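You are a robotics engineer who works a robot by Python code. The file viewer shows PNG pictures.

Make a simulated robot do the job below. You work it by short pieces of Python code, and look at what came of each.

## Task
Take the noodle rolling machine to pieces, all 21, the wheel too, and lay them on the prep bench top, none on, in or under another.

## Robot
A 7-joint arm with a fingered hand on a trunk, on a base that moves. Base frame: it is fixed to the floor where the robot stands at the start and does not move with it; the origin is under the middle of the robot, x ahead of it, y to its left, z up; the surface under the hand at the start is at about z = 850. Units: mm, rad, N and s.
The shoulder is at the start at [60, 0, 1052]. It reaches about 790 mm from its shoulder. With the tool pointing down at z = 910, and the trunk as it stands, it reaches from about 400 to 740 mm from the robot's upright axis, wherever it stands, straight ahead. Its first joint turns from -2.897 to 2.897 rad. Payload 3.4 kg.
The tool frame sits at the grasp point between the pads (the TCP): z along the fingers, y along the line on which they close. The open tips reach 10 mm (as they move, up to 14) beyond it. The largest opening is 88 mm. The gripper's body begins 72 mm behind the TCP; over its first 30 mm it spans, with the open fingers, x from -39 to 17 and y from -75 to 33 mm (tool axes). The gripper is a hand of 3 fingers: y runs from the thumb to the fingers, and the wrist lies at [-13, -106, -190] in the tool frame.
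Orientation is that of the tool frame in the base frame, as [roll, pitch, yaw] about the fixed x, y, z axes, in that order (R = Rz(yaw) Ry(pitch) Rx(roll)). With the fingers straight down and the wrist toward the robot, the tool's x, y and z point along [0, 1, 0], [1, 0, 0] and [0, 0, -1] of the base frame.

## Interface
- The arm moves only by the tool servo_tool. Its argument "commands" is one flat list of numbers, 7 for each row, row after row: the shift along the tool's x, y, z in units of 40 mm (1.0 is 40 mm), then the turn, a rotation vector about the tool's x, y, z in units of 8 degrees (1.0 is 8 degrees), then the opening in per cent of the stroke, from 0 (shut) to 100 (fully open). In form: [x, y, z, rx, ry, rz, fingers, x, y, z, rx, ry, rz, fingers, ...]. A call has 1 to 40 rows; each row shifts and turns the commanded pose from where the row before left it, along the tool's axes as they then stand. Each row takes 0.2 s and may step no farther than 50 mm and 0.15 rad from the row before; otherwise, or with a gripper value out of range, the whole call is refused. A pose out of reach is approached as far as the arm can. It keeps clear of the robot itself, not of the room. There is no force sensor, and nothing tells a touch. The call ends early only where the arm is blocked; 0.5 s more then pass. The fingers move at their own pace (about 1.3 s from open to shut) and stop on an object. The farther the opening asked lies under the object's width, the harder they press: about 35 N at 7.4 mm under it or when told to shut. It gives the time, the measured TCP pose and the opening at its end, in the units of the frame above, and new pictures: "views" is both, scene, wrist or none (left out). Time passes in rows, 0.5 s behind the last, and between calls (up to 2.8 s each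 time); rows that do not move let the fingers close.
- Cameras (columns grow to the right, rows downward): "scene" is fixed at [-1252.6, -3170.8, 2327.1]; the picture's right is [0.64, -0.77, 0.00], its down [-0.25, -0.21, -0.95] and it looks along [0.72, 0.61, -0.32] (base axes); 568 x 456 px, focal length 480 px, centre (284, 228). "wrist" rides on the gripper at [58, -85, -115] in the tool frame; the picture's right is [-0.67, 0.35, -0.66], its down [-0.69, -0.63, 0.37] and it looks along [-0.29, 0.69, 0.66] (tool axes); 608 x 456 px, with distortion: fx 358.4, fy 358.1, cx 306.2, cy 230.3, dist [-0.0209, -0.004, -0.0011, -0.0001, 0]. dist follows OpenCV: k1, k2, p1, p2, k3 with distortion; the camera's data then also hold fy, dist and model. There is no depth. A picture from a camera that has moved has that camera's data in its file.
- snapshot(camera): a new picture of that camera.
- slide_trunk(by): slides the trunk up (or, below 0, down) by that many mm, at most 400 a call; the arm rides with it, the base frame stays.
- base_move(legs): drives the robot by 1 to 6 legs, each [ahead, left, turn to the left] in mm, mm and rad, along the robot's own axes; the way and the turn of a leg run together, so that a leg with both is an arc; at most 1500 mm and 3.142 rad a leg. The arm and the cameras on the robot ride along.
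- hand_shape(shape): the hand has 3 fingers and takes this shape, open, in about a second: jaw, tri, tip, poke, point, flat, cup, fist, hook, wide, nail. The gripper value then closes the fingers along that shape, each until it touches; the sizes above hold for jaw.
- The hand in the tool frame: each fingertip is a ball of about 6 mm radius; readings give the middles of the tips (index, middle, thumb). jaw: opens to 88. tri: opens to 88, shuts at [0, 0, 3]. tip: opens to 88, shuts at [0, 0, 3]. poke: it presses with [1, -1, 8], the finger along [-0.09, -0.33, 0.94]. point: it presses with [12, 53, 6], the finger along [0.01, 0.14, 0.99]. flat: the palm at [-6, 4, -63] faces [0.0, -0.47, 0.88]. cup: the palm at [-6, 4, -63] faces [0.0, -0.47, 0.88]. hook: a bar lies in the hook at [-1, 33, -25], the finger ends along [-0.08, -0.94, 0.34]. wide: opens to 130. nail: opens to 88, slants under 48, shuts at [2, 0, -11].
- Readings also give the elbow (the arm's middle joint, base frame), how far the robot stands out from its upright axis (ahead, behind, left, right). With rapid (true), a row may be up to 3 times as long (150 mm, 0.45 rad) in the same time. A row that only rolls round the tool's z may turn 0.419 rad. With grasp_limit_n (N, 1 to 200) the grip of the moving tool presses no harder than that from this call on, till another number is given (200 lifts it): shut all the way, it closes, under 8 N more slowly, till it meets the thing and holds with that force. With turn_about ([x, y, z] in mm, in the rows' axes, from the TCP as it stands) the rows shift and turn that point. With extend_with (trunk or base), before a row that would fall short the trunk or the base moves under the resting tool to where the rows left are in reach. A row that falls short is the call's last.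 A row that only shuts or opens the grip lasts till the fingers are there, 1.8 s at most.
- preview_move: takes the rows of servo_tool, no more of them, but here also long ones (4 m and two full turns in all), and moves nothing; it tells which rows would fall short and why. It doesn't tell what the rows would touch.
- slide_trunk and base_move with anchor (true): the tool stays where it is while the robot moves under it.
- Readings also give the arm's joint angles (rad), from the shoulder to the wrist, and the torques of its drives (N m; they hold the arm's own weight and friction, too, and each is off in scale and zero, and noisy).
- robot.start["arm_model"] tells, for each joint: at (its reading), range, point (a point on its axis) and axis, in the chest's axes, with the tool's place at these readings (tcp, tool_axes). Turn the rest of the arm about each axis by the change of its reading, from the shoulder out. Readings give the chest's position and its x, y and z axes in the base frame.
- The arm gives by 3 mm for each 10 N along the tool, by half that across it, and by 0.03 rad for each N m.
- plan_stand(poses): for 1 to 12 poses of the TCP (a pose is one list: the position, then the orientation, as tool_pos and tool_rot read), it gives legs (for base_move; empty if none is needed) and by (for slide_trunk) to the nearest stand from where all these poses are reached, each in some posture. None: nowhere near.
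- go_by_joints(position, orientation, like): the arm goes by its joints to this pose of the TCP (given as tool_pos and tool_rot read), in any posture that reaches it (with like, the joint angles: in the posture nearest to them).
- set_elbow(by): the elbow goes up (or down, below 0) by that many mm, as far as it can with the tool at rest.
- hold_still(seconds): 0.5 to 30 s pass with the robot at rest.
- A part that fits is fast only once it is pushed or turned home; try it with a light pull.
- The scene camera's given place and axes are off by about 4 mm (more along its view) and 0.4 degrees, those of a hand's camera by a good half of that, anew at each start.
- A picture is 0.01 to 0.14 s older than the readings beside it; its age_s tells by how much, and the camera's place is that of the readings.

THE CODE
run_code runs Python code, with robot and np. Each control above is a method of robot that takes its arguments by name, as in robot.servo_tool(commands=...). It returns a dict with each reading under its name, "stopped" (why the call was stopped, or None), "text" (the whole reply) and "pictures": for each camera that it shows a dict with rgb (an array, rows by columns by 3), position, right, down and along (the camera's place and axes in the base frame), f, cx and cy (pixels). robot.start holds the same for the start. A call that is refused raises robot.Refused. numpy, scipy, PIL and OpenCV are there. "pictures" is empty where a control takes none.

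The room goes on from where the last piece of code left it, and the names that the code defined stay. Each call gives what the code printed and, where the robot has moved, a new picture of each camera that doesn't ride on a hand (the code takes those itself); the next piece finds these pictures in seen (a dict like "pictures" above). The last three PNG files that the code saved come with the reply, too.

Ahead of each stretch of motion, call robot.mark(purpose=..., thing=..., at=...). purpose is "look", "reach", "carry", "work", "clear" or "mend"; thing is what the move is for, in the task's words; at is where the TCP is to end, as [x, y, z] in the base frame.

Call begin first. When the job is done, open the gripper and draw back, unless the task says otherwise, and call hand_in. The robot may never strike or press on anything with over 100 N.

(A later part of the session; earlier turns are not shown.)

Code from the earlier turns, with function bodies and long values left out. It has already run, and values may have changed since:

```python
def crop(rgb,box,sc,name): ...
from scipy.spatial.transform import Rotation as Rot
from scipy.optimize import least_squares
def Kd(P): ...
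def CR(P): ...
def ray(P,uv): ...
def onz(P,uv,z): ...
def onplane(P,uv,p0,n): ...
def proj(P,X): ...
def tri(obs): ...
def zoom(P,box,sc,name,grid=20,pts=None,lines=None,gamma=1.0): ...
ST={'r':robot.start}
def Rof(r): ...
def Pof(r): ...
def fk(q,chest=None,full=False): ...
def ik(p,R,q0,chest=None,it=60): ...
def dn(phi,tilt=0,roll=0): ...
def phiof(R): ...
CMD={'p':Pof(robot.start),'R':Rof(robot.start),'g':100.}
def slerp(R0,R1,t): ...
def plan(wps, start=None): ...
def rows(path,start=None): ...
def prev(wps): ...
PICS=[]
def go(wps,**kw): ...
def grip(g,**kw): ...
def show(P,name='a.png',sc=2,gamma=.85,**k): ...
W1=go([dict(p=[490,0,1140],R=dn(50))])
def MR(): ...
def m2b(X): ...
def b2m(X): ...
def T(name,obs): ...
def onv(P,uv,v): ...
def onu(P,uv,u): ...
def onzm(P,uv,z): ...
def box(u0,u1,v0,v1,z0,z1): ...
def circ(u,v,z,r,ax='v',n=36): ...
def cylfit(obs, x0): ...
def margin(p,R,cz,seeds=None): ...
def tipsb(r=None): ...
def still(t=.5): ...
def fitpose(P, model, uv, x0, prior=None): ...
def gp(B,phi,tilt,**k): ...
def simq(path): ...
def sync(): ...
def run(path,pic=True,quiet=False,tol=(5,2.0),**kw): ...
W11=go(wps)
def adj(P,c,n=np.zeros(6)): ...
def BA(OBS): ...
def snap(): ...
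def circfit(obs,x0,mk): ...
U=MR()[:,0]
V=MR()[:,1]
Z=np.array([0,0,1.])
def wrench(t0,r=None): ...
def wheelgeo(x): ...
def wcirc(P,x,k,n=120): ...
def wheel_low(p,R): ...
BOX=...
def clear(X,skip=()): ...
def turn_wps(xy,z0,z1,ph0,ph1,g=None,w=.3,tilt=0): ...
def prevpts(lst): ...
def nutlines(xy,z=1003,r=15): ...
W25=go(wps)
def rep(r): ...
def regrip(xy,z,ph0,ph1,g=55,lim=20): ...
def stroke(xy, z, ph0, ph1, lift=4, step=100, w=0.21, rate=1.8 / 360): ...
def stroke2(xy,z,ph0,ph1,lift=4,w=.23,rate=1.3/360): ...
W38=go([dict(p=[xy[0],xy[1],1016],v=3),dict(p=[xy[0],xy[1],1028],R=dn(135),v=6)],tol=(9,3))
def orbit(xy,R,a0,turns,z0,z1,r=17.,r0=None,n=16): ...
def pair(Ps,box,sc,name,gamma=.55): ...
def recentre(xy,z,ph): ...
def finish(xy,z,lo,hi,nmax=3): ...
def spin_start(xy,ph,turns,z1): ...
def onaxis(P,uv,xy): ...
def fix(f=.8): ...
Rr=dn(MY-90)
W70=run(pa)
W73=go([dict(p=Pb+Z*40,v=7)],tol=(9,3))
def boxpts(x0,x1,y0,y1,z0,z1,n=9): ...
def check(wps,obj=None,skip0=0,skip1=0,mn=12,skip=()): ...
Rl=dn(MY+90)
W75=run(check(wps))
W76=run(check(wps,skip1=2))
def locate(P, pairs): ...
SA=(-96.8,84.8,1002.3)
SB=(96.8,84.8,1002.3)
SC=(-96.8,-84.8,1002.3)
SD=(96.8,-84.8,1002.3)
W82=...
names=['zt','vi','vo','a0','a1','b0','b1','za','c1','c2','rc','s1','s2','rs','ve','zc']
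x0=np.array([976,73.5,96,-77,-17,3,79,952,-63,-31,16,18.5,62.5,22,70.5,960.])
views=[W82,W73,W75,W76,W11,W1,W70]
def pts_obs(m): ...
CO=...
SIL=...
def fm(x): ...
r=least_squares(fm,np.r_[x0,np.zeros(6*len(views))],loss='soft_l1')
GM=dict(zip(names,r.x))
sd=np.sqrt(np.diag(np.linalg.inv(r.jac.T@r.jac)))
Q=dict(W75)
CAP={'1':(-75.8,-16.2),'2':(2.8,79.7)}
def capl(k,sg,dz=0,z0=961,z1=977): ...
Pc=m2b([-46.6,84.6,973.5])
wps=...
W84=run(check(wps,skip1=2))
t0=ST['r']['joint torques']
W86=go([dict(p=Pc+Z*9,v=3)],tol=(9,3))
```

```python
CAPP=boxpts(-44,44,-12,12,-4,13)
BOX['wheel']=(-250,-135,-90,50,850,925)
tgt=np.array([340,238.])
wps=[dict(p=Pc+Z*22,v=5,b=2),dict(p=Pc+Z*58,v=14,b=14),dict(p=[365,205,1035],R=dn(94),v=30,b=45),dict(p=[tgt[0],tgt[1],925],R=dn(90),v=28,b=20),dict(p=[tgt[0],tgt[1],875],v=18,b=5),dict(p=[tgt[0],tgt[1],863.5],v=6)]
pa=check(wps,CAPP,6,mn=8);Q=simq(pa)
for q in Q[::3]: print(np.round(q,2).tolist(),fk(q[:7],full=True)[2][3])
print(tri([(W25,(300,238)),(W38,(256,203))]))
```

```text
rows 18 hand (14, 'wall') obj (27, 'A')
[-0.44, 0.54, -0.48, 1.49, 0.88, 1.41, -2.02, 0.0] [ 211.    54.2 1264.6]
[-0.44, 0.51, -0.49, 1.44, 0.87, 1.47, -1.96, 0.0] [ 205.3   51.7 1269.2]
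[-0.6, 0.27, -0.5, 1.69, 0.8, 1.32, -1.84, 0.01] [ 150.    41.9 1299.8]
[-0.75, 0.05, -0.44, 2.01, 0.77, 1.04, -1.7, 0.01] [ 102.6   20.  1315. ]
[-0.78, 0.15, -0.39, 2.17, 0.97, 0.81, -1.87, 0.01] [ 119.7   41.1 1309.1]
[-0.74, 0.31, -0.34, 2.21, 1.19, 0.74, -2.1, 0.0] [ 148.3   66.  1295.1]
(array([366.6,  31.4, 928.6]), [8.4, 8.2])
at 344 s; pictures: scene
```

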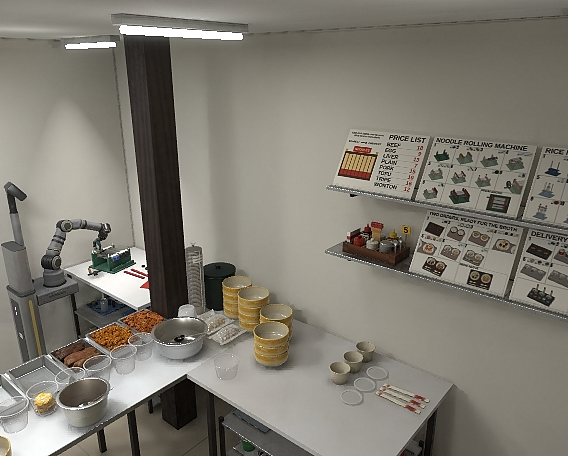

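```python
run(pa[:6],pic=False,quiet=True);assert ST['r']['width']>12
robot.mark(purpose='carry',thing='front left bearing cap',at=[tgt[0],tgt[1],863])
t0=None
run(pa[6:],pic=False);print(ST['r']['stands out'],ST['r']['elbow'])
W87=grip(36);print(ST['r']['stands out'])
show(W87)
```

```text
t 348.7 p [339.7, 238.4, 864.7] phi 89.7 err [-0.3  0.4  1.2] rerr [-0.1  0.1 -0.3] w 18.0 q [-0.752, 0.351, -0.347, 2.208, 1.257, 0.735, -2.162] trq [0.48, -4.95, -0.99, -2.04, 0.04, -0.14, -0.05] chest z 1055.9 
[406.0, 245.0, 286.0, 237.0] [154.1, 73.2, 1289.5]
t 349.9 p [341.3, 240.0, 861.7] phi 89.7 err [ 1.3  2.  -1.8] rerr [-0.1  0.1 -0.3] w 30.1 q [-0.75, 0.358, -0.344, 2.208, 1.264, 0.733, -2.171] trq [-0.18, -6.97, -1.07, -3.45, 0.29, 0.29, 0.02] chest z 1055.7 
[406.0, 245.0, 291.0, 237.0]
at 350 s; pictures: scene, a.png
```

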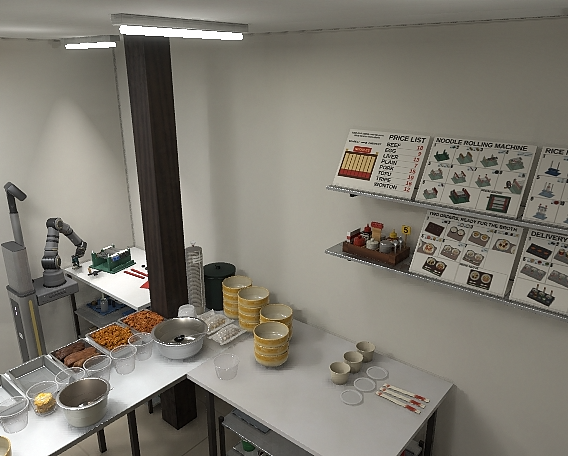

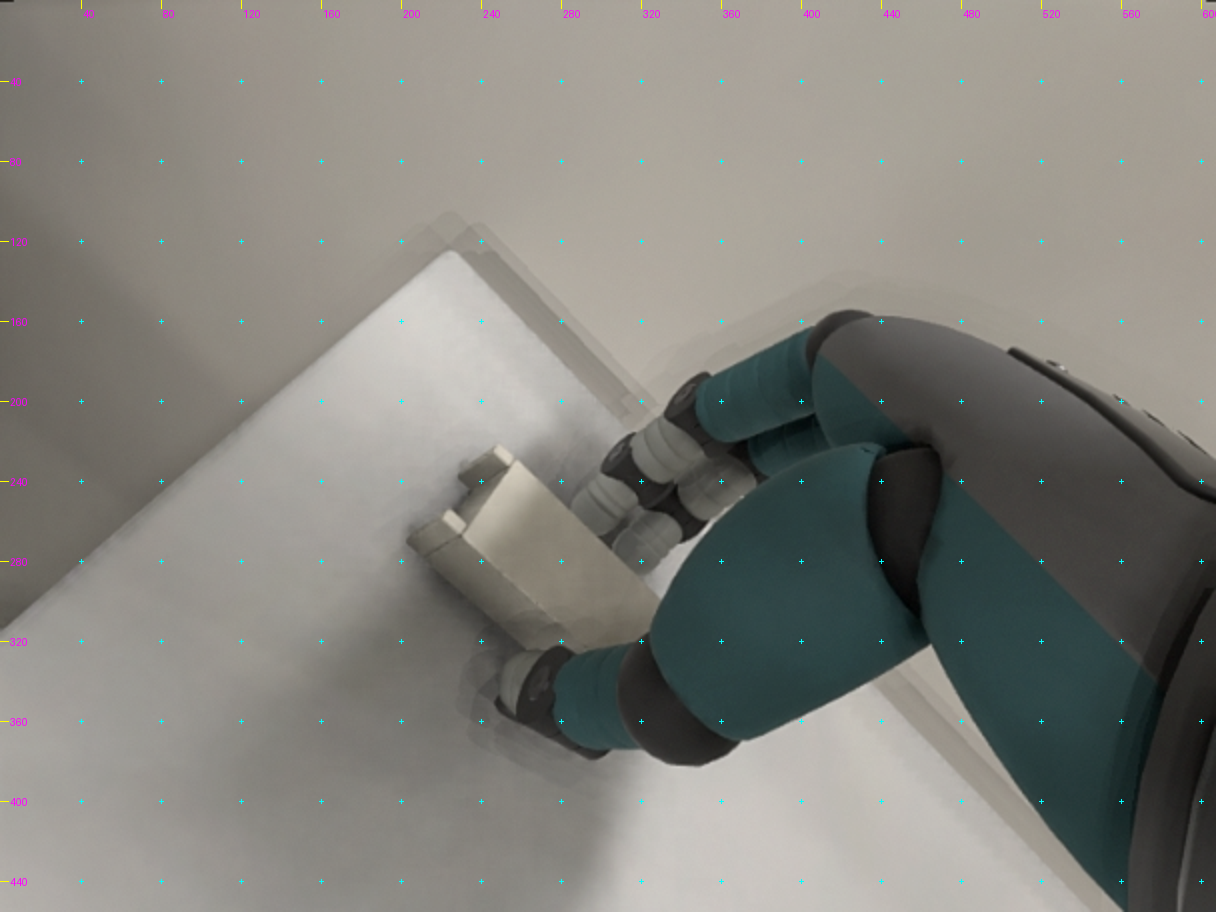

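```python
Pc=m2b([41.3,84.6,974])
robot.mark(purpose='reach',thing='rear left bearing cap',at=list(Pc))
wps=[dict(p=[340,237,905],v=18,b=15),dict(p=[350,215,1045],R=dn(92),b=45,g=38),dict(p=Pc+[-25,3,68],R=Rl,b=35,g=44),dict(p=Pc+[0,0,20],v=16)]
W88=run(check(wps,skip1=2,mn=8));print(ST['r']['stands out'],ST['r']['elbow'])
zoom(W88,(20,100,420,456),3,'a.png',gamma=.7,grid=10,lines=capl('2',1),pts=np.vstack([tipsb(),m2b([SA,SB])]))
```

```text
rows 14 hand (14, 'wall') obj (999, '')
t 353.4 p [563.8, 156.6, 992.2] phi 100.6 err [-0.6 -1.4 -1.8] rerr [ 0.   0.2 -0.3] w 37.4 q [-0.284, 0.946, -0.443, 0.785, 0.988, 1.616, -1.798] trq [0.31, -11.65, -1.47, -4.88, 0.51, 0.19, 0.05] chest z 1055.4 
[638.0, 245.0, 239.0, 237.0] [283.1, 52.1, 1182.6]
at 353 s; pictures: scene, a.png
```

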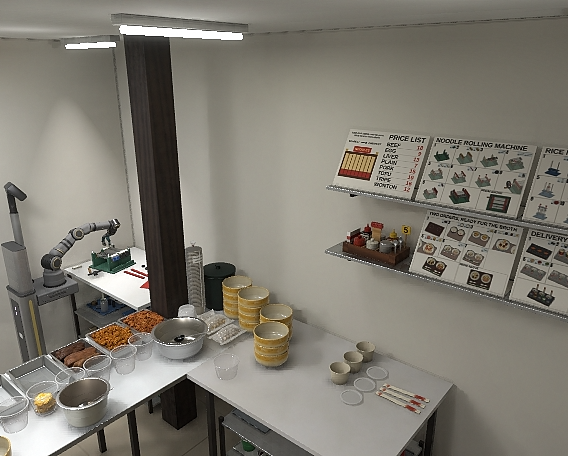

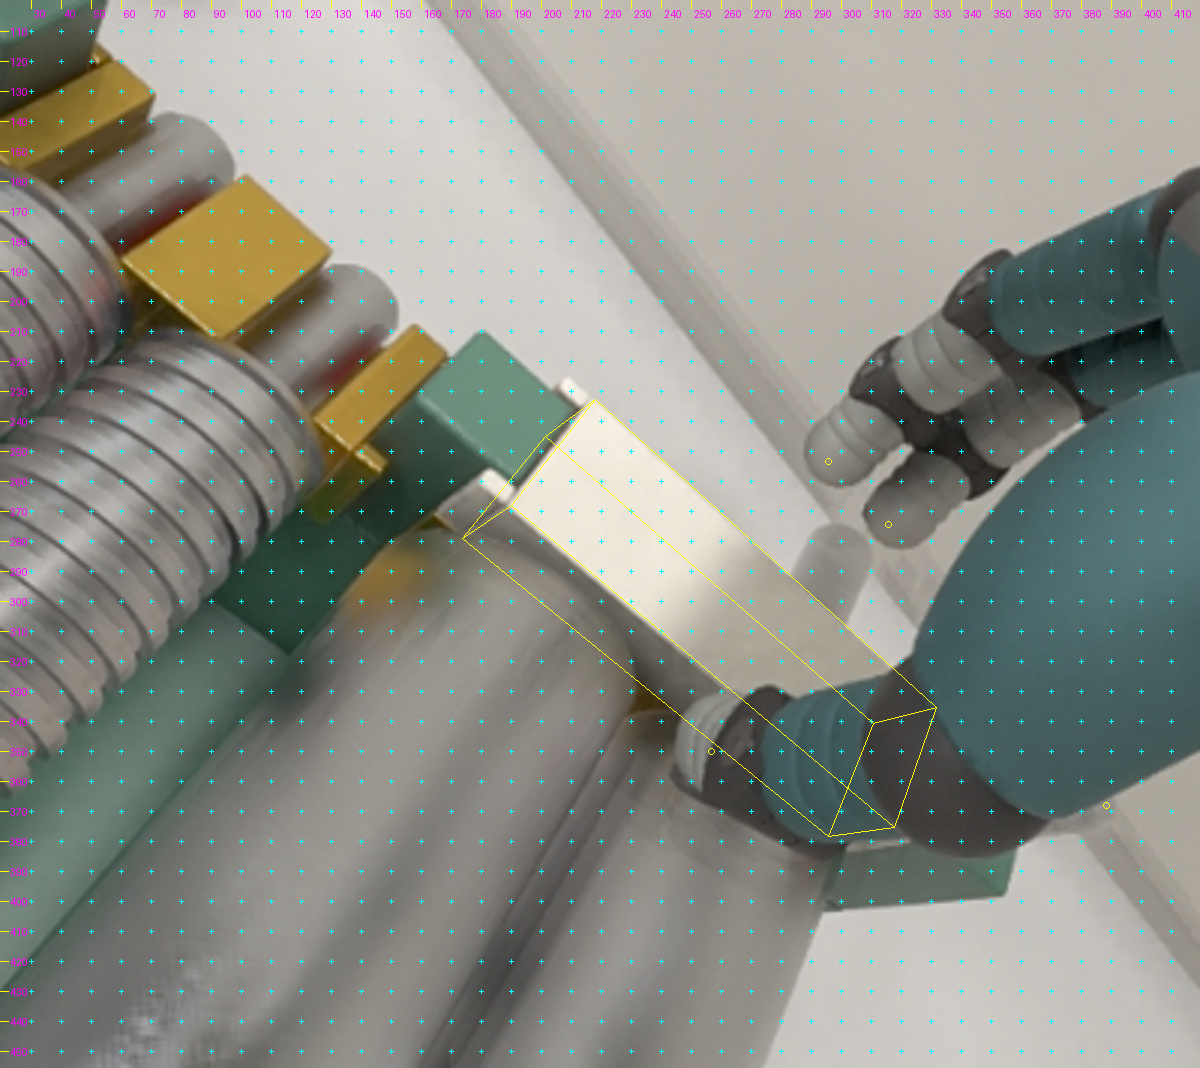

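```python
def lift_out(Pc,first,name,lim=14,v=3):
    go([dict(p=Pc,v=7)],pic=False);t0=ST['r']['joint torques']
    grip(0,grasp_limit_n=lim,pic=False,quiet=True);print('grip w',ST['r']['width'],b2m(tipsb()).ravel(),wrench(t0)@MR())
    robot.mark(purpose='work',thing=name+': lift it out',at=list(Pc+Z*first))
    P=go([dict(p=Pc+Z*first,v=v)],tol=(9,3),quiet=True);F=wrench(t0)@MR();print('lift w',ST['r']['width'],F,Pof(ST['r'])-CMD['p'],ST['r']['fingertips']);return P,F
fix(1)
W89,F=lift_out(Pc,20,'rear left bearing cap',v=4)
zoom(W89,(100,150,420,440),3.6,'b.png',gamma=.7,grid=10,lines=capl('2',1,20))
if ST['r']['width']>14 and np.linalg.norm(F)<4:
    tgt=np.array([338,190.])
    robot.mark(purpose='carry',thing='rear left bearing cap',at=[tgt[0],tgt[1],863])
    wps=[dict(p=Pc+Z*55-U*10,v=14,b=14),dict(p=[360,185,1050],R=dn(94),v=32,b=45),dict(p=[tgt[0],tgt[1],925],R=dn(90),v=28,b=20),dict(p=[tgt[0],tgt[1],876],v=18,b=5),dict(p=[tgt[0],tgt[1],864.5],v=6)]
    run(check(wps,CAPP,2,mn=10),pic=False)
    W90=grip(36);show(W90)
```

```text
t 354.5 p [564.1, 160.2, 974.0] phi 100.6 err [-0.3  2.2  0. ] rerr [ 0.   0.2 -0.3] w 37.4 q [-0.293, 0.955, -0.435, 0.829, 0.986, 1.574, -1.831] trq [-0.38, -12.08, -1.51, -4.45, 0.45, 0.05, -0.02] chest z 1055.4 
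grip w 19.4 [ 36.4 102.5 970.5  50.5 101.5 970.5  42.2  71.7 971.6] [-0.3 -0.8  0.1]
lift w 18.7 [-0.4 -0.1  1. ] [0.4 1.4 0.6] [[5.1, 15.6, 3.5], [-9.6, 15.3, 3.4], [0.9, -14.6, 2.1]]
rows 17 hand (39, 'A') obj (15, 'base')
t 361.3 p [338.8, 192.5, 866.5] phi 90.0 err [0.8 2.5 2. ] rerr [-0.1 -0.1 -0. ] w 18.7 q [-0.719, 0.309, -0.45, 2.283, 1.22, 0.806, -2.26] trq [-0.4, -5.35, -0.69, -2.89, 0.29, 0.18, -0.03] chest z 1056.2 
t 362.5 p [338.7, 192.9, 866.0] phi 90.0 err [0.7 2.9 1.5] rerr [-0.1 -0.1 -0. ] w 30.5 q [-0.719, 0.311, -0.45, 2.283, 1.222, 0.805, -2.262] trq [-0.13, -6.34, -1.18, -3.28, 0.29, 0.3, 0.0] chest z 1056.1
at 363 s; pictures: scene, b.png, a.png
```

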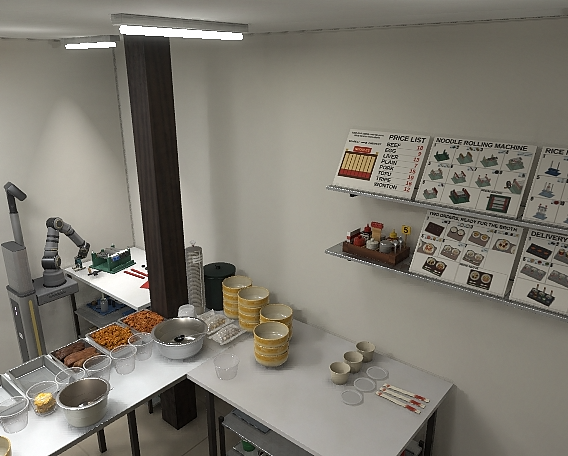

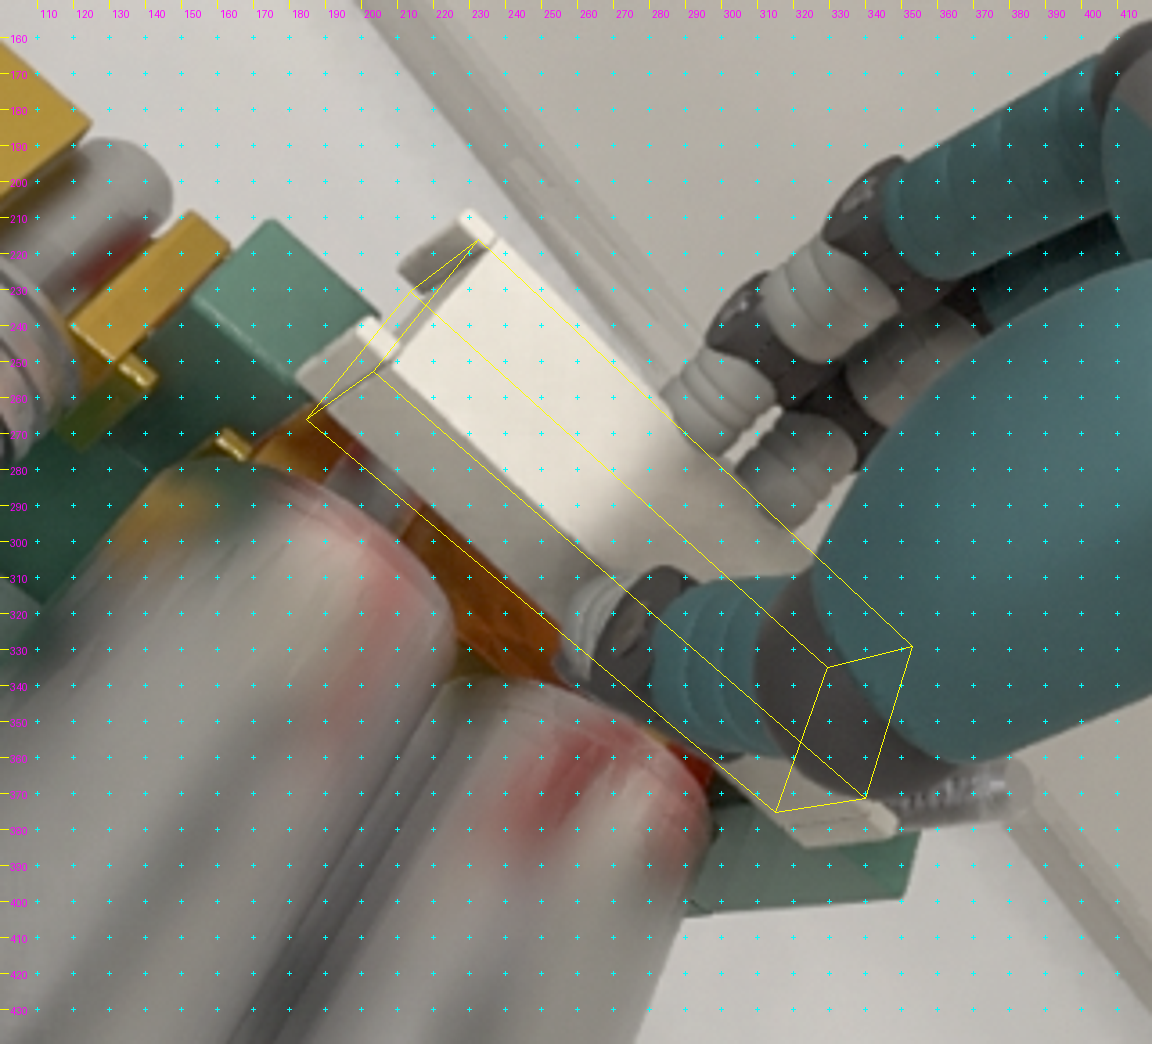

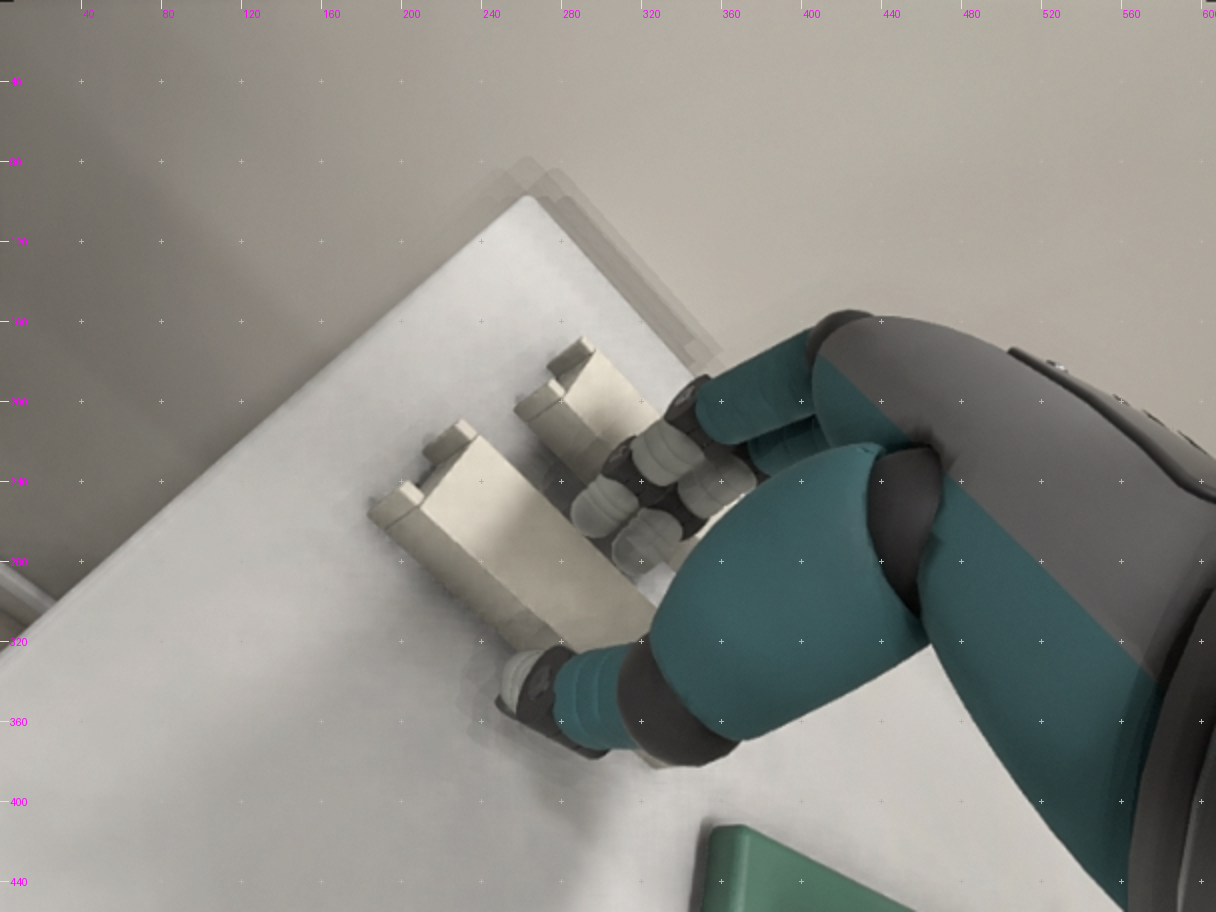

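```python
CMD['p']=CMD['p']+[.4,1.9,1.0]
Pc=m2b([-46.6,-84.6,974.5])
robot.mark(purpose='reach',thing='front right bearing cap',at=list(Pc))
wps=[dict(p=[338,190,905],v=18,b=15),dict(p=[350,165,1050],R=dn(80),b=45,g=40,w=.14),dict(p=[450,50,1065],R=dn(0),b=40,w=.14,g=60),dict(p=Pc+[0,0,62],R=Rr,g=80,w=.14)]
run(check(wps,mn=10),pic=False);print(ST['r']['stands out'],ST['r']['elbow'])
r=robot.hand_shape(shape='tip');ST['r']=r;CMD['g']=100;print(r['fingertips'],r['width'])
W91=go([dict(p=Pc+[0,0,22],g=42,v=8)]);print(ST['r']['fingertips'])
zoom(W91,(100,120,420,440),3.6,'a.png',gamma=.7,grid=10,lines=capl('1',-1)+capl('2',-1),pts=np.vstack([tipsb(),m2b([SC,SD])]))
```

```text
rows 26 hand (47, 'Lw') obj (999, '')
t 368.2 p [509.2, -23.9, 1036.1] phi -79.5 err [-1.   0.9 -0.4] rerr [ 0.4  0.1 -0.5] w 70.9 q [-0.065, 0.34, 0.141, 1.548, -0.709, 1.339, 1.785] trq [-0.54, -8.14, -0.77, -5.26, -0.45, 0.1, 0.04] chest z 1056.1 
[567.0, 245.0, 238.0, 237.0] [179.2, 13.5, 1292.1]
[[0.4, 48.1, 1.6], [-8.3, -2.7, -38.0], [0.0, -50.4, 0.4]] 80.5
t 370.8 p [508.3, -26.1, 995.8] phi -79.3 err [-1.9 -1.3 -0.7] rerr [ 0.2  0.2 -0.3] w 40.1 q [-0.072, 0.38, 0.129, 1.628, -0.735, 1.244, 1.861] trq [0.07, -8.87, -0.42, -4.81, -0.39, 0.07, 0.0] chest z 1056.1 
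[[-0.7, 26.1, 3.8], [-7.1, -3.0, -40.3], [-0.1, -27.6, 2.3]]
at 371 s; pictures: scene, a.png
```

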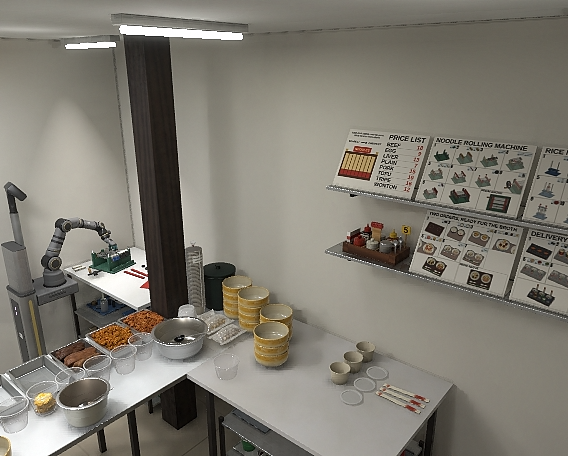

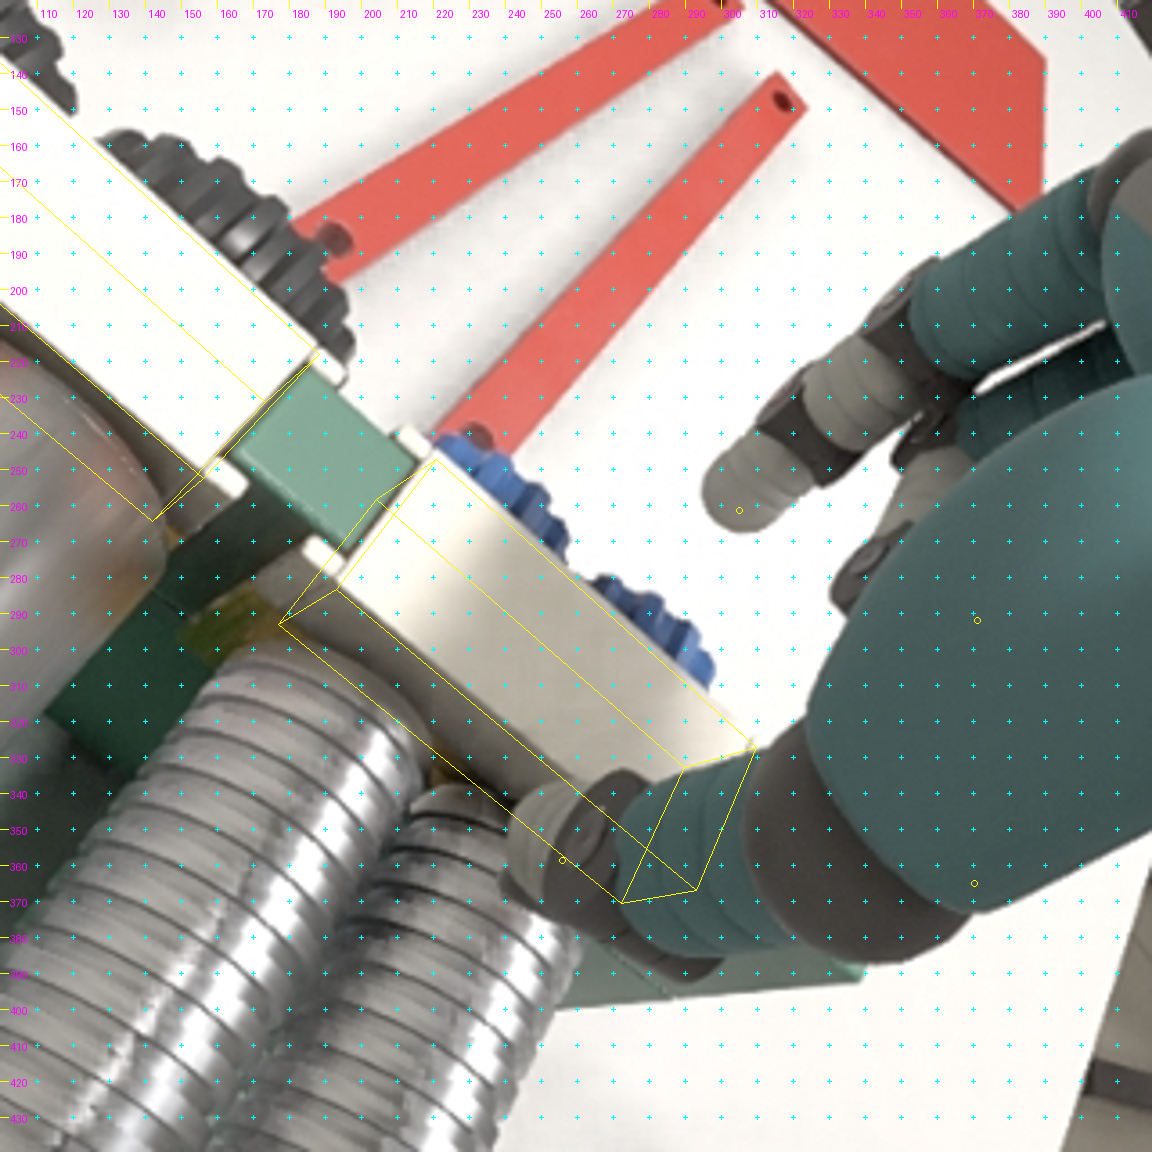

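```python
def vfix(P,pairs,f=1.):
    d,e=locate(P,pairs);true=P['tp']+d;print('vis',d,'res',e,'true-cmd',true-CMD['p']);CMD['p']=CMD['p']+f*(true-CMD['p'])
vfix(W91,[((-16.2,-95.7,977),(221.5,244.5)),((-16.2,-73.6,977),(194,281)),((2.8,-73.6,977),(156,251)),((2.8,-95.7,977),(188,216)),((-107,-75.5,977),(338,392))],.8)
W92,F=lift_out(Pc,19,'front right bearing cap',v=4)
zoom(W92,(100,150,420,440),3.6,'b.png',gamma=.7,grid=10,lines=capl('1',-1,19))
```

```text
vis [-0.7  2.5  2.3] res [-0.8  0.3 -0.4 -1.   1.5 -1.5  1.  -0.  -1.7  2.9] true-cmd [-2.6  1.2  1.6]
t 372.3 p [510.3, -27.1, 973.8] phi -79.3 err [ 0.1 -2.3 -0.7] rerr [ 0.2  0.2 -0.3] w 35.4 q [-0.077, 0.417, 0.12, 1.653, -0.75, 1.197, 1.902] trq [0.07, -8.32, -0.56, -5.04, -0.38, 0.07, -0.02] chest z 1056.1 
grip w 15.5 [ -41.3  -98.5  967.7  -53.5  -83.8 1017.1  -45.   -69.3  970.5] [4.7 1.6 0.9]
lift w 12.6 [-0.5 -1.5  1. ] [ 0.3  0.1 -1.5] [[3.4, 8.4, 2.9], [-6.8, -1.9, -49.3], [2.0, -16.0, 1.9]]
at 376 s; pictures: scene, b.png
```

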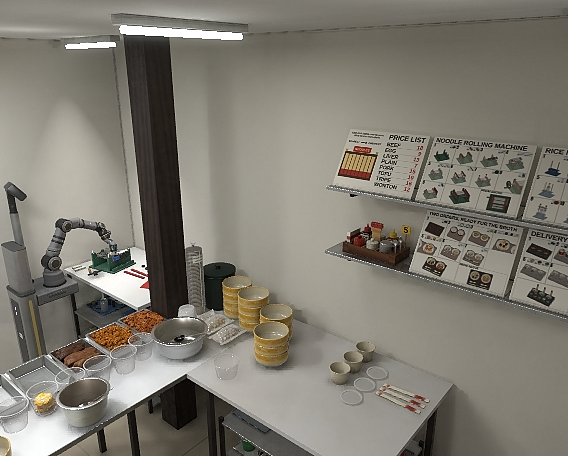

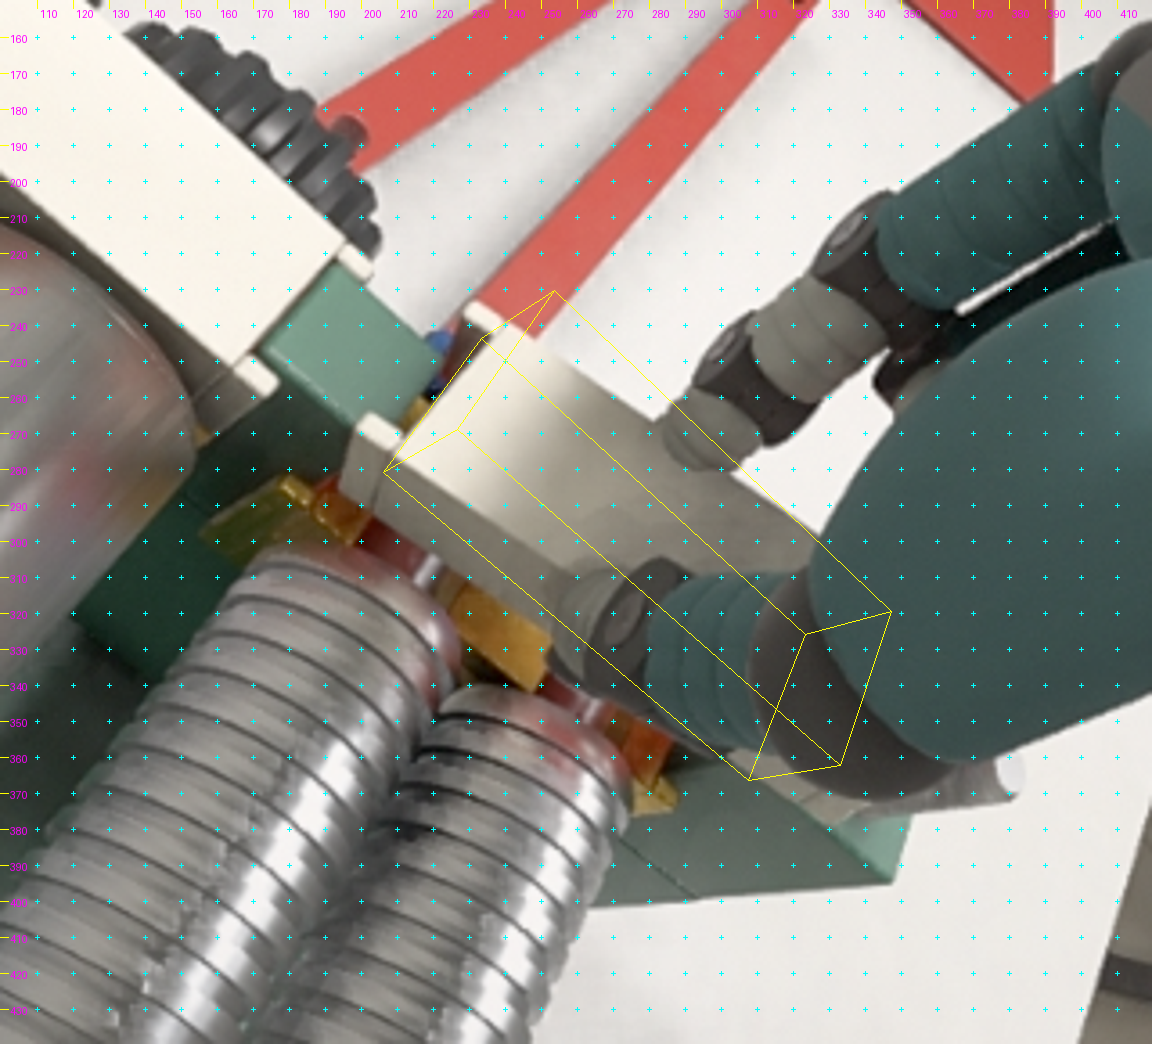

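```python
zoom(W92,(170,210,370,400),6,'a.png',gamma=.7,grid=10,pts=tipsb())
mod=np.array([[29.8,-11,0],[29.8,11,0],[29.8,-11,16],[35,-11,0],[35,-11,16],[35,11,0]])
x,Xc,e=fitpose(W92,lambda x:mod,[(208,276.5),(240,241),(204,292),(199,265.5),(194,286),(231,234)],[0,0,-3,0,0,0]);print(x,np.degrees(x[3:]),e)
Rc=Rot.from_rotvec(x[3:6]).as_matrix();print((np.array(ST['r']['fingertips'])-x[:3])@Rc)
```

```text
[ 2.1 -0.7  0.1 -0.1 -0.4  0.1] [ -3.5 -21.9   5.9] [ 0.7 -1.7  0.5 -0.1 -0.3  0.3 -0.8  1.8  0.1 -0.6 -0.1  0.2]
[[  3.2   8.7   2.5]
 [-26.6   3.6 -42.5]
 [ -1.2 -15.3   1.1]]
at 376 s; pictures: a.png
```

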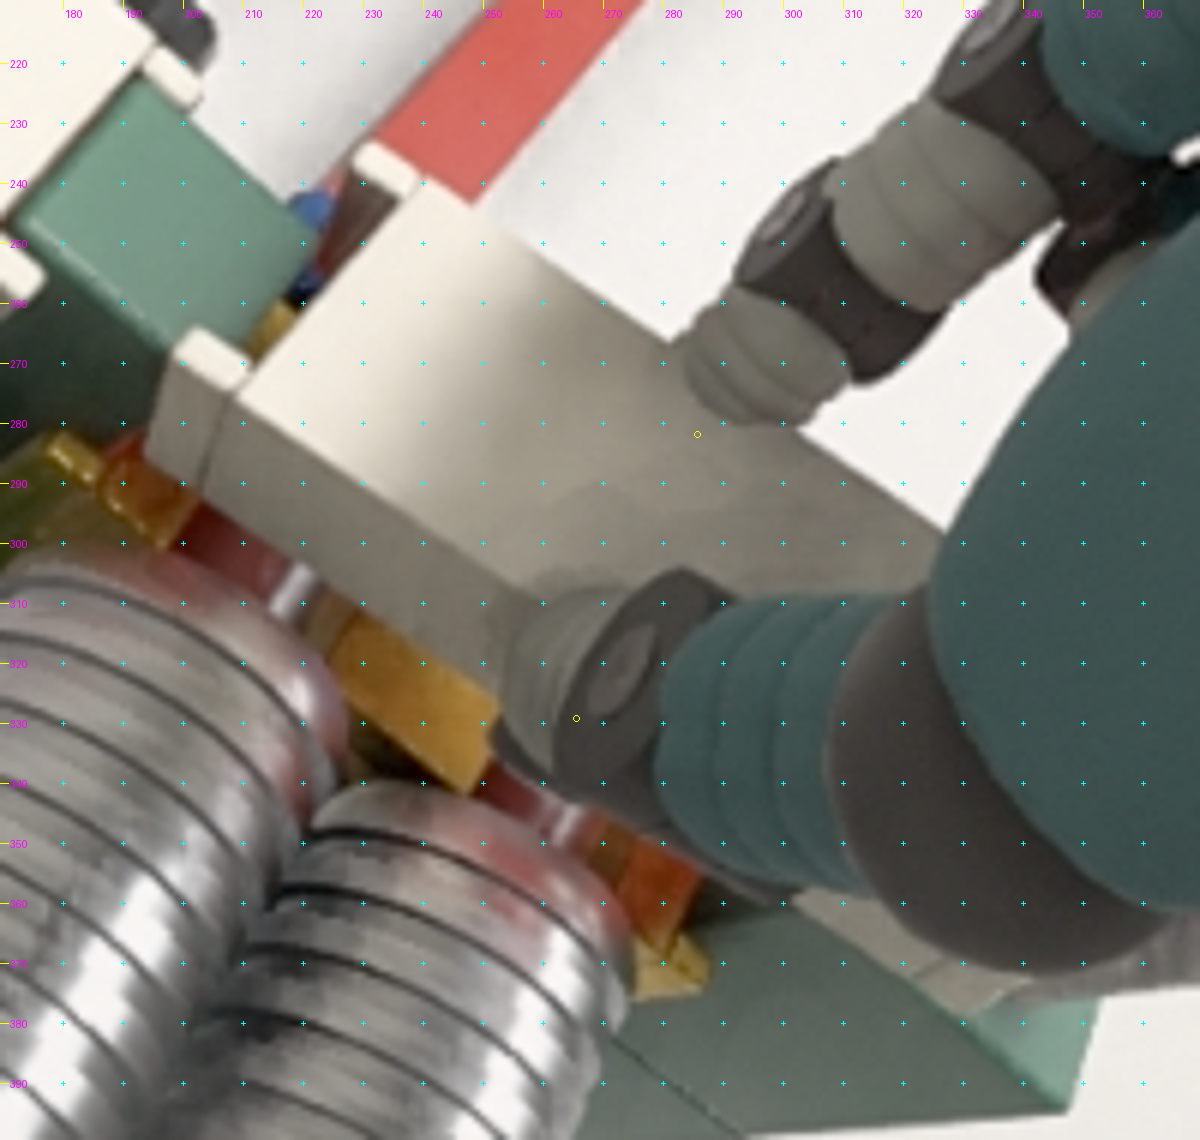

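```python
W93=go([dict(p=Pc+Z*36-U*1.5,v=3)],tol=(9,3));print(ST['r']['fingertips'])
zoom(W93,(170,210,370,400),6,'a.png',gamma=.7,grid=10,pts=tipsb())
```

```text
t 377.3 p [509.6, -25.9, 1008.0] phi -79.4 err [ 0.9 -0.8 -2.5] rerr [ 0.2  0.2 -0.4] w 12.7 q [-0.075, 0.368, 0.122, 1.602, -0.723, 1.271, 1.831] trq [0.22, -8.97, -0.48, -5.04, -0.36, 0.01, 0.01] chest z 1056.1 
[[0.4, 9.8, 2.7], [-6.8, -1.9, -49.3], [3.7, -14.8, 2.1]]
at 377 s; pictures: scene, a.png
```

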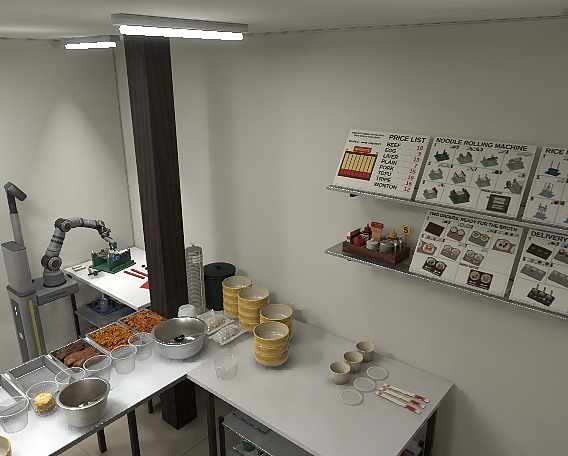

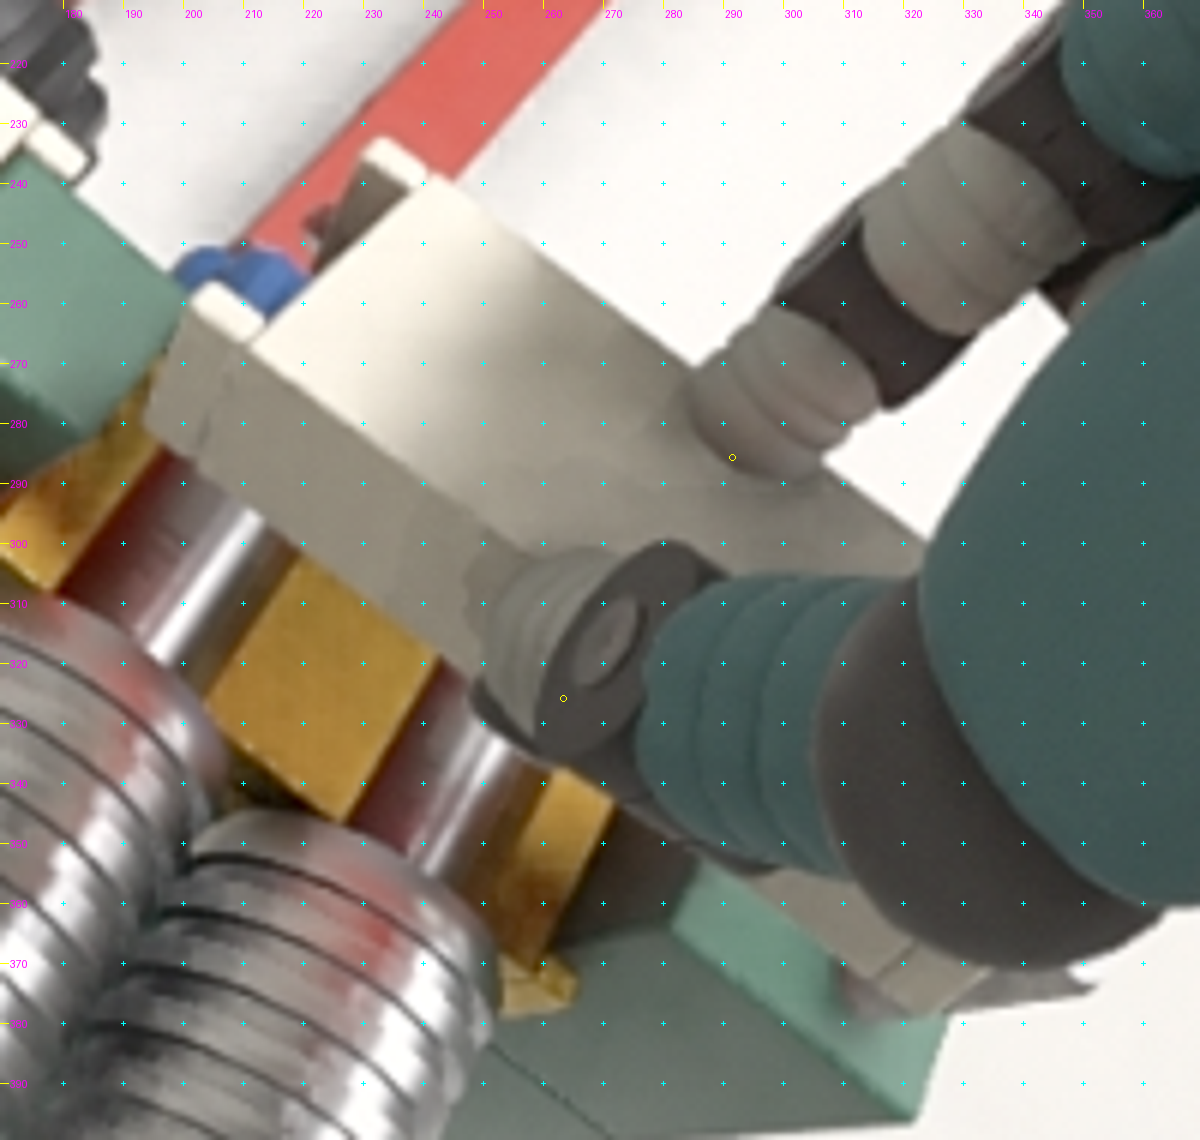

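```python
mod2=np.vstack([mod,[[-29.8,-11,16],[-35,-11,16]]])
for P,uv in ((W92,[(208,276.5),(240,239.5),(202,292),(198.5,267),(193.5,286),(231,233.5),(322,372),(330.5,378)]),(W93,[(210.5,267),(242,238.5),(201.5,285.5),(201,259.5),(193,280.5),(233,232.5),(315.5,372.5),(324,379)])):
    x,Xc,e=fitpose(P,lambda x:mod2,uv,[0,0,-3,0,0,0]);Rc=Rot.from_rotvec(x[3:6]).as_matrix();print(x[:3],np.degrees(x[3:]),e)
    print((np.array(P['tips'])-x[:3])@Rc)
# index ball centre from the picture, at x of the reading
for P,uv in ((W92,(294.5,271)),(W93,(296.5,277.5))):
    o,v=ray(P,uv);o=(o-P['tp'])@P['tR'];v=v@P['tR'];
    for zz in (0,1.5,3): q=o+v*(zz-o[2])/v[2];print(q,(q-x[:3])@Rc)
```

```text
[ 2.7 -1.6 -2.6] [ -3.5 -20.8   3.6] [ 1.  -1.1  0.  -0.1  1.4  0.8 -0.5  0.9 -0.3 -0.1 -1.  -0.8 -1.2 -0.3  0.6  0.6]
[[  3.3   9.6   5.4]
 [-25.3   3.5 -40.2]
 [ -0.1 -14.6   3.8]]
[ 3.8  1.1 -0.8] [  3.2 -20.9   8.7] [ 0.4 -0.3 -0.2 -0.3  1.1  2.2 -0.2 -0.5  0.1 -0.  -0.4 -1.1 -1.2 -0.5  0.4  0.5]
[[ -0.6   9.2   3.8]
 [-27.5  -2.6 -41.3]
 [ -1.2 -15.6   4.1]]
[ 3.5 13.8  0. ] [ 1.8 12.6 -0.2]
[ 2.8 15.1  1.5] [ 1.9 14.   1.4]
[ 2.1 16.3  3. ] [ 1.9 15.4  2.9]
[ 1.4 12.9  0. ] [-0.3 12.1  0.7]
[ 0.6 14.2  1.5] [-0.2 13.5  2.2]
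[-0.1 15.4  3. ] [-0.2 14.8  3.8]
at 377 s; pictures: none, as the robot has not moved
```

```python
tgt=np.array([345,-575.])
robot.mark(purpose='carry',thing='front right bearing cap',at=[tgt[0],tgt[1],865])
CAPT=np.vstack([boxpts(-36,36,-12,12,0,16)@Rc.T+x[:3]])
wps=[dict(p=Pc+Z*46-V*22,v=9,b=10),dict(p=[490,-135,1005],R=dn(-82,0,5),v=18,b=40),dict(p=[440,-250,905],R=dn(-86,0,12),v=24,b=50),dict(p=[360,-520,895],R=dn(-96,0,16),v=28,b=35),dict(p=[tgt[0],tgt[1],880],R=dn(-98,0,18),v=16,b=8),dict(p=[tgt[0],tgt[1],867.5],v=5)]
pa=check(wps,CAPT,2,mn=8);print(min((CAPT@R.T+p)[:,2].min() for p,R,g in pa[:-4]),(CAPT@pa[-1][1].T+pa[-1][0])[:,2].min())
W94=run(pa);print(ST['r']['fingertips'],ST['r']['stands out'])
zoom(W94,(120,170,400,420),4,'a.png',gamma=.7,grid=10)
```

```text
rows 30 hand (36, 'roll') obj (16, 'roll')
870.1714475067697 850.6193172521974
t 383.6 p [341.6, -576.0, 871.5] phi -98.2 err [-3.4 -1.   4. ] rerr [-0.5 -0.1 -0.2] w 11.6 q [1.18, 0.951, 0.115, 1.175, -0.62, 0.37, 1.182] trq [0.34, -5.38, -1.27, -0.04, -0.14, 0.75, -0.14] chest z 1055.4 
time_s: 383.6
tool_pos: [341.6, -576.0, 871.5]
tool_rot: [3.133, -0.317, -0.141]
width: 11.6
shape: tip
fingertips: [[1.8, 9.6, 2.5], [-6.8, -1.9, -49.3], [2.9, -15.3, 1.6]]
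joint angles: [1.18, 0.951, 0.115, 1.175, -0.62, 0.37, 1.182]
joint torques: [0.34, -5.38, -1.27, -0.04, -0.14, 0.75, -0.14]
elbow: [153.8, -213.3, 1180.1]
joints allow a turn about the tool's z of: [0.698, -1.396]
trunk travel left (down, up): [-529.0, 61.0]
robot x, y, heading: [-0.7, 0.4, 0.001]
stands out: [392.0, 245.0, 239.0, 608.0]
chest position: [-1.1, 0.5, 1055.4]
chest axes: [[1.0, 0.0, 0.0011], [0.0, 1.0, -0.0009], [-0.0011, 0.0009, 1.0]]
Traceback (most recent call last):
  File "code99", line 7, in <module>
    W94=run(pa);print(ST['r']['fingertips'],ST['r']['stands out'])
  File "code24", line 14, in run
    rep(r);print(r['text']);snap();raise RuntimeError('off')
                                   ^^^^^^^^^^^^^^^^^^^^^^^^^
RuntimeError: off
at 384 s; pictures: scene
```

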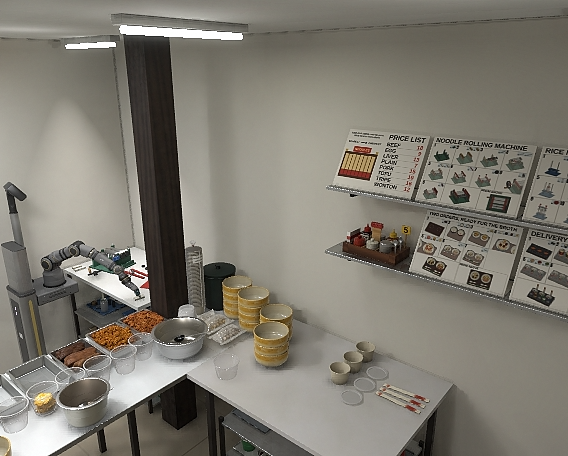

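```python
W94=PICS[-1]
W95=run([(CMD['p']+[0,0,2],CMD['R'],CMD['g']),(CMD['p']+[0,0,2],CMD['R'],40)],tol=(7,3))
pair([W94,W95],(170,190,370,400),3,'a.png',gamma=.7)
```

```text
t 385.9 p [341.0, -575.6, 866.4] phi -98.5 err [-4.  -0.6 -3.1] rerr [-0.1  0.2 -0.5] w 36.9 q [1.175, 0.955, 0.11, 1.178, -0.62, 0.372, 1.185] trq [-0.31, -12.53, -0.39, -4.81, -0.09, -0.48, 0.04] chest z 1056.7
at 386 s; pictures: scene, a.png
```

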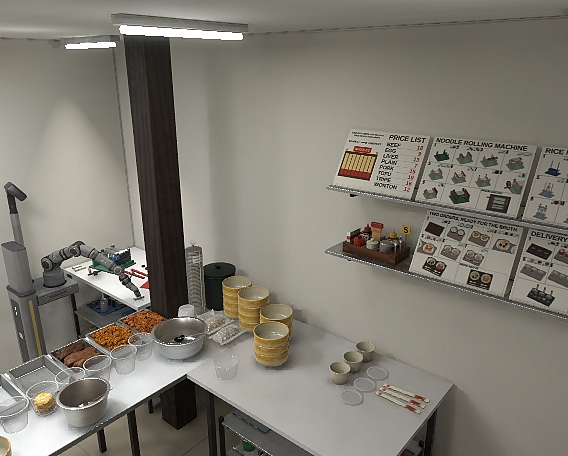

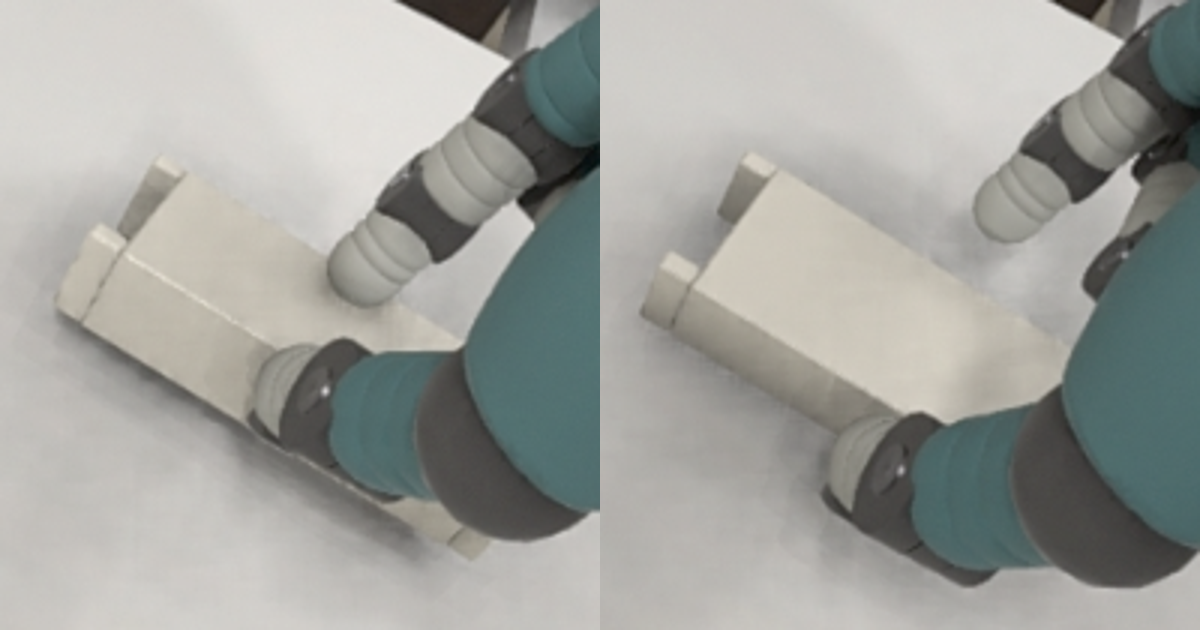

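```python
CMD['p']=CMD['p']+[-1.8,-.3,-1.5]
Pc=m2b([41.3,-84.6,972])
robot.mark(purpose='reach',thing='rear right bearing cap',at=list(Pc))
wps=[dict(p=[343,-573,905],v=18,b=15),dict(p=[450,-330,1030],R=dn(-88,0,5),b=70,g=42),dict(p=Pc+[-8,-20,65],R=Rr,b=30,g=42),dict(p=Pc+[0,0,22],v=16)]
W96=run(check(wps,skip1=2,mn=10));print(ST['r']['stands out'],ST['r']['elbow'],ST['r']['fingertips'])
zoom(W96,(100,150,420,440),3.6,'a.png',gamma=.7,grid=10,lines=capl('2',-1),pts=np.vstack([tipsb(),m2b([SC,SD])]))
```

```text
rows 21 hand (42, 'Rw') obj (999, '')
t 391.3 p [600.3, -10.7, 992.8] phi -79.5 err [ 3.8 -2.6 -1.2] rerr [-0.1  0.2 -0.4] w 38.1 q [-0.002, 0.792, 0.328, 1.025, -0.881, 1.464, 1.777] trq [0.24, -11.85, 0.2, -4.71, -0.38, -0.04, -0.02] chest z 1055.4 
[657.0, 245.0, 238.0, 237.0] [270.3, 13.6, 1215.3] [[0.0, 24.3, 2.9], [-6.5, -2.6, -40.3], [0.2, -24.3, 2.1]]
at 391 s; pictures: scene, a.png
```

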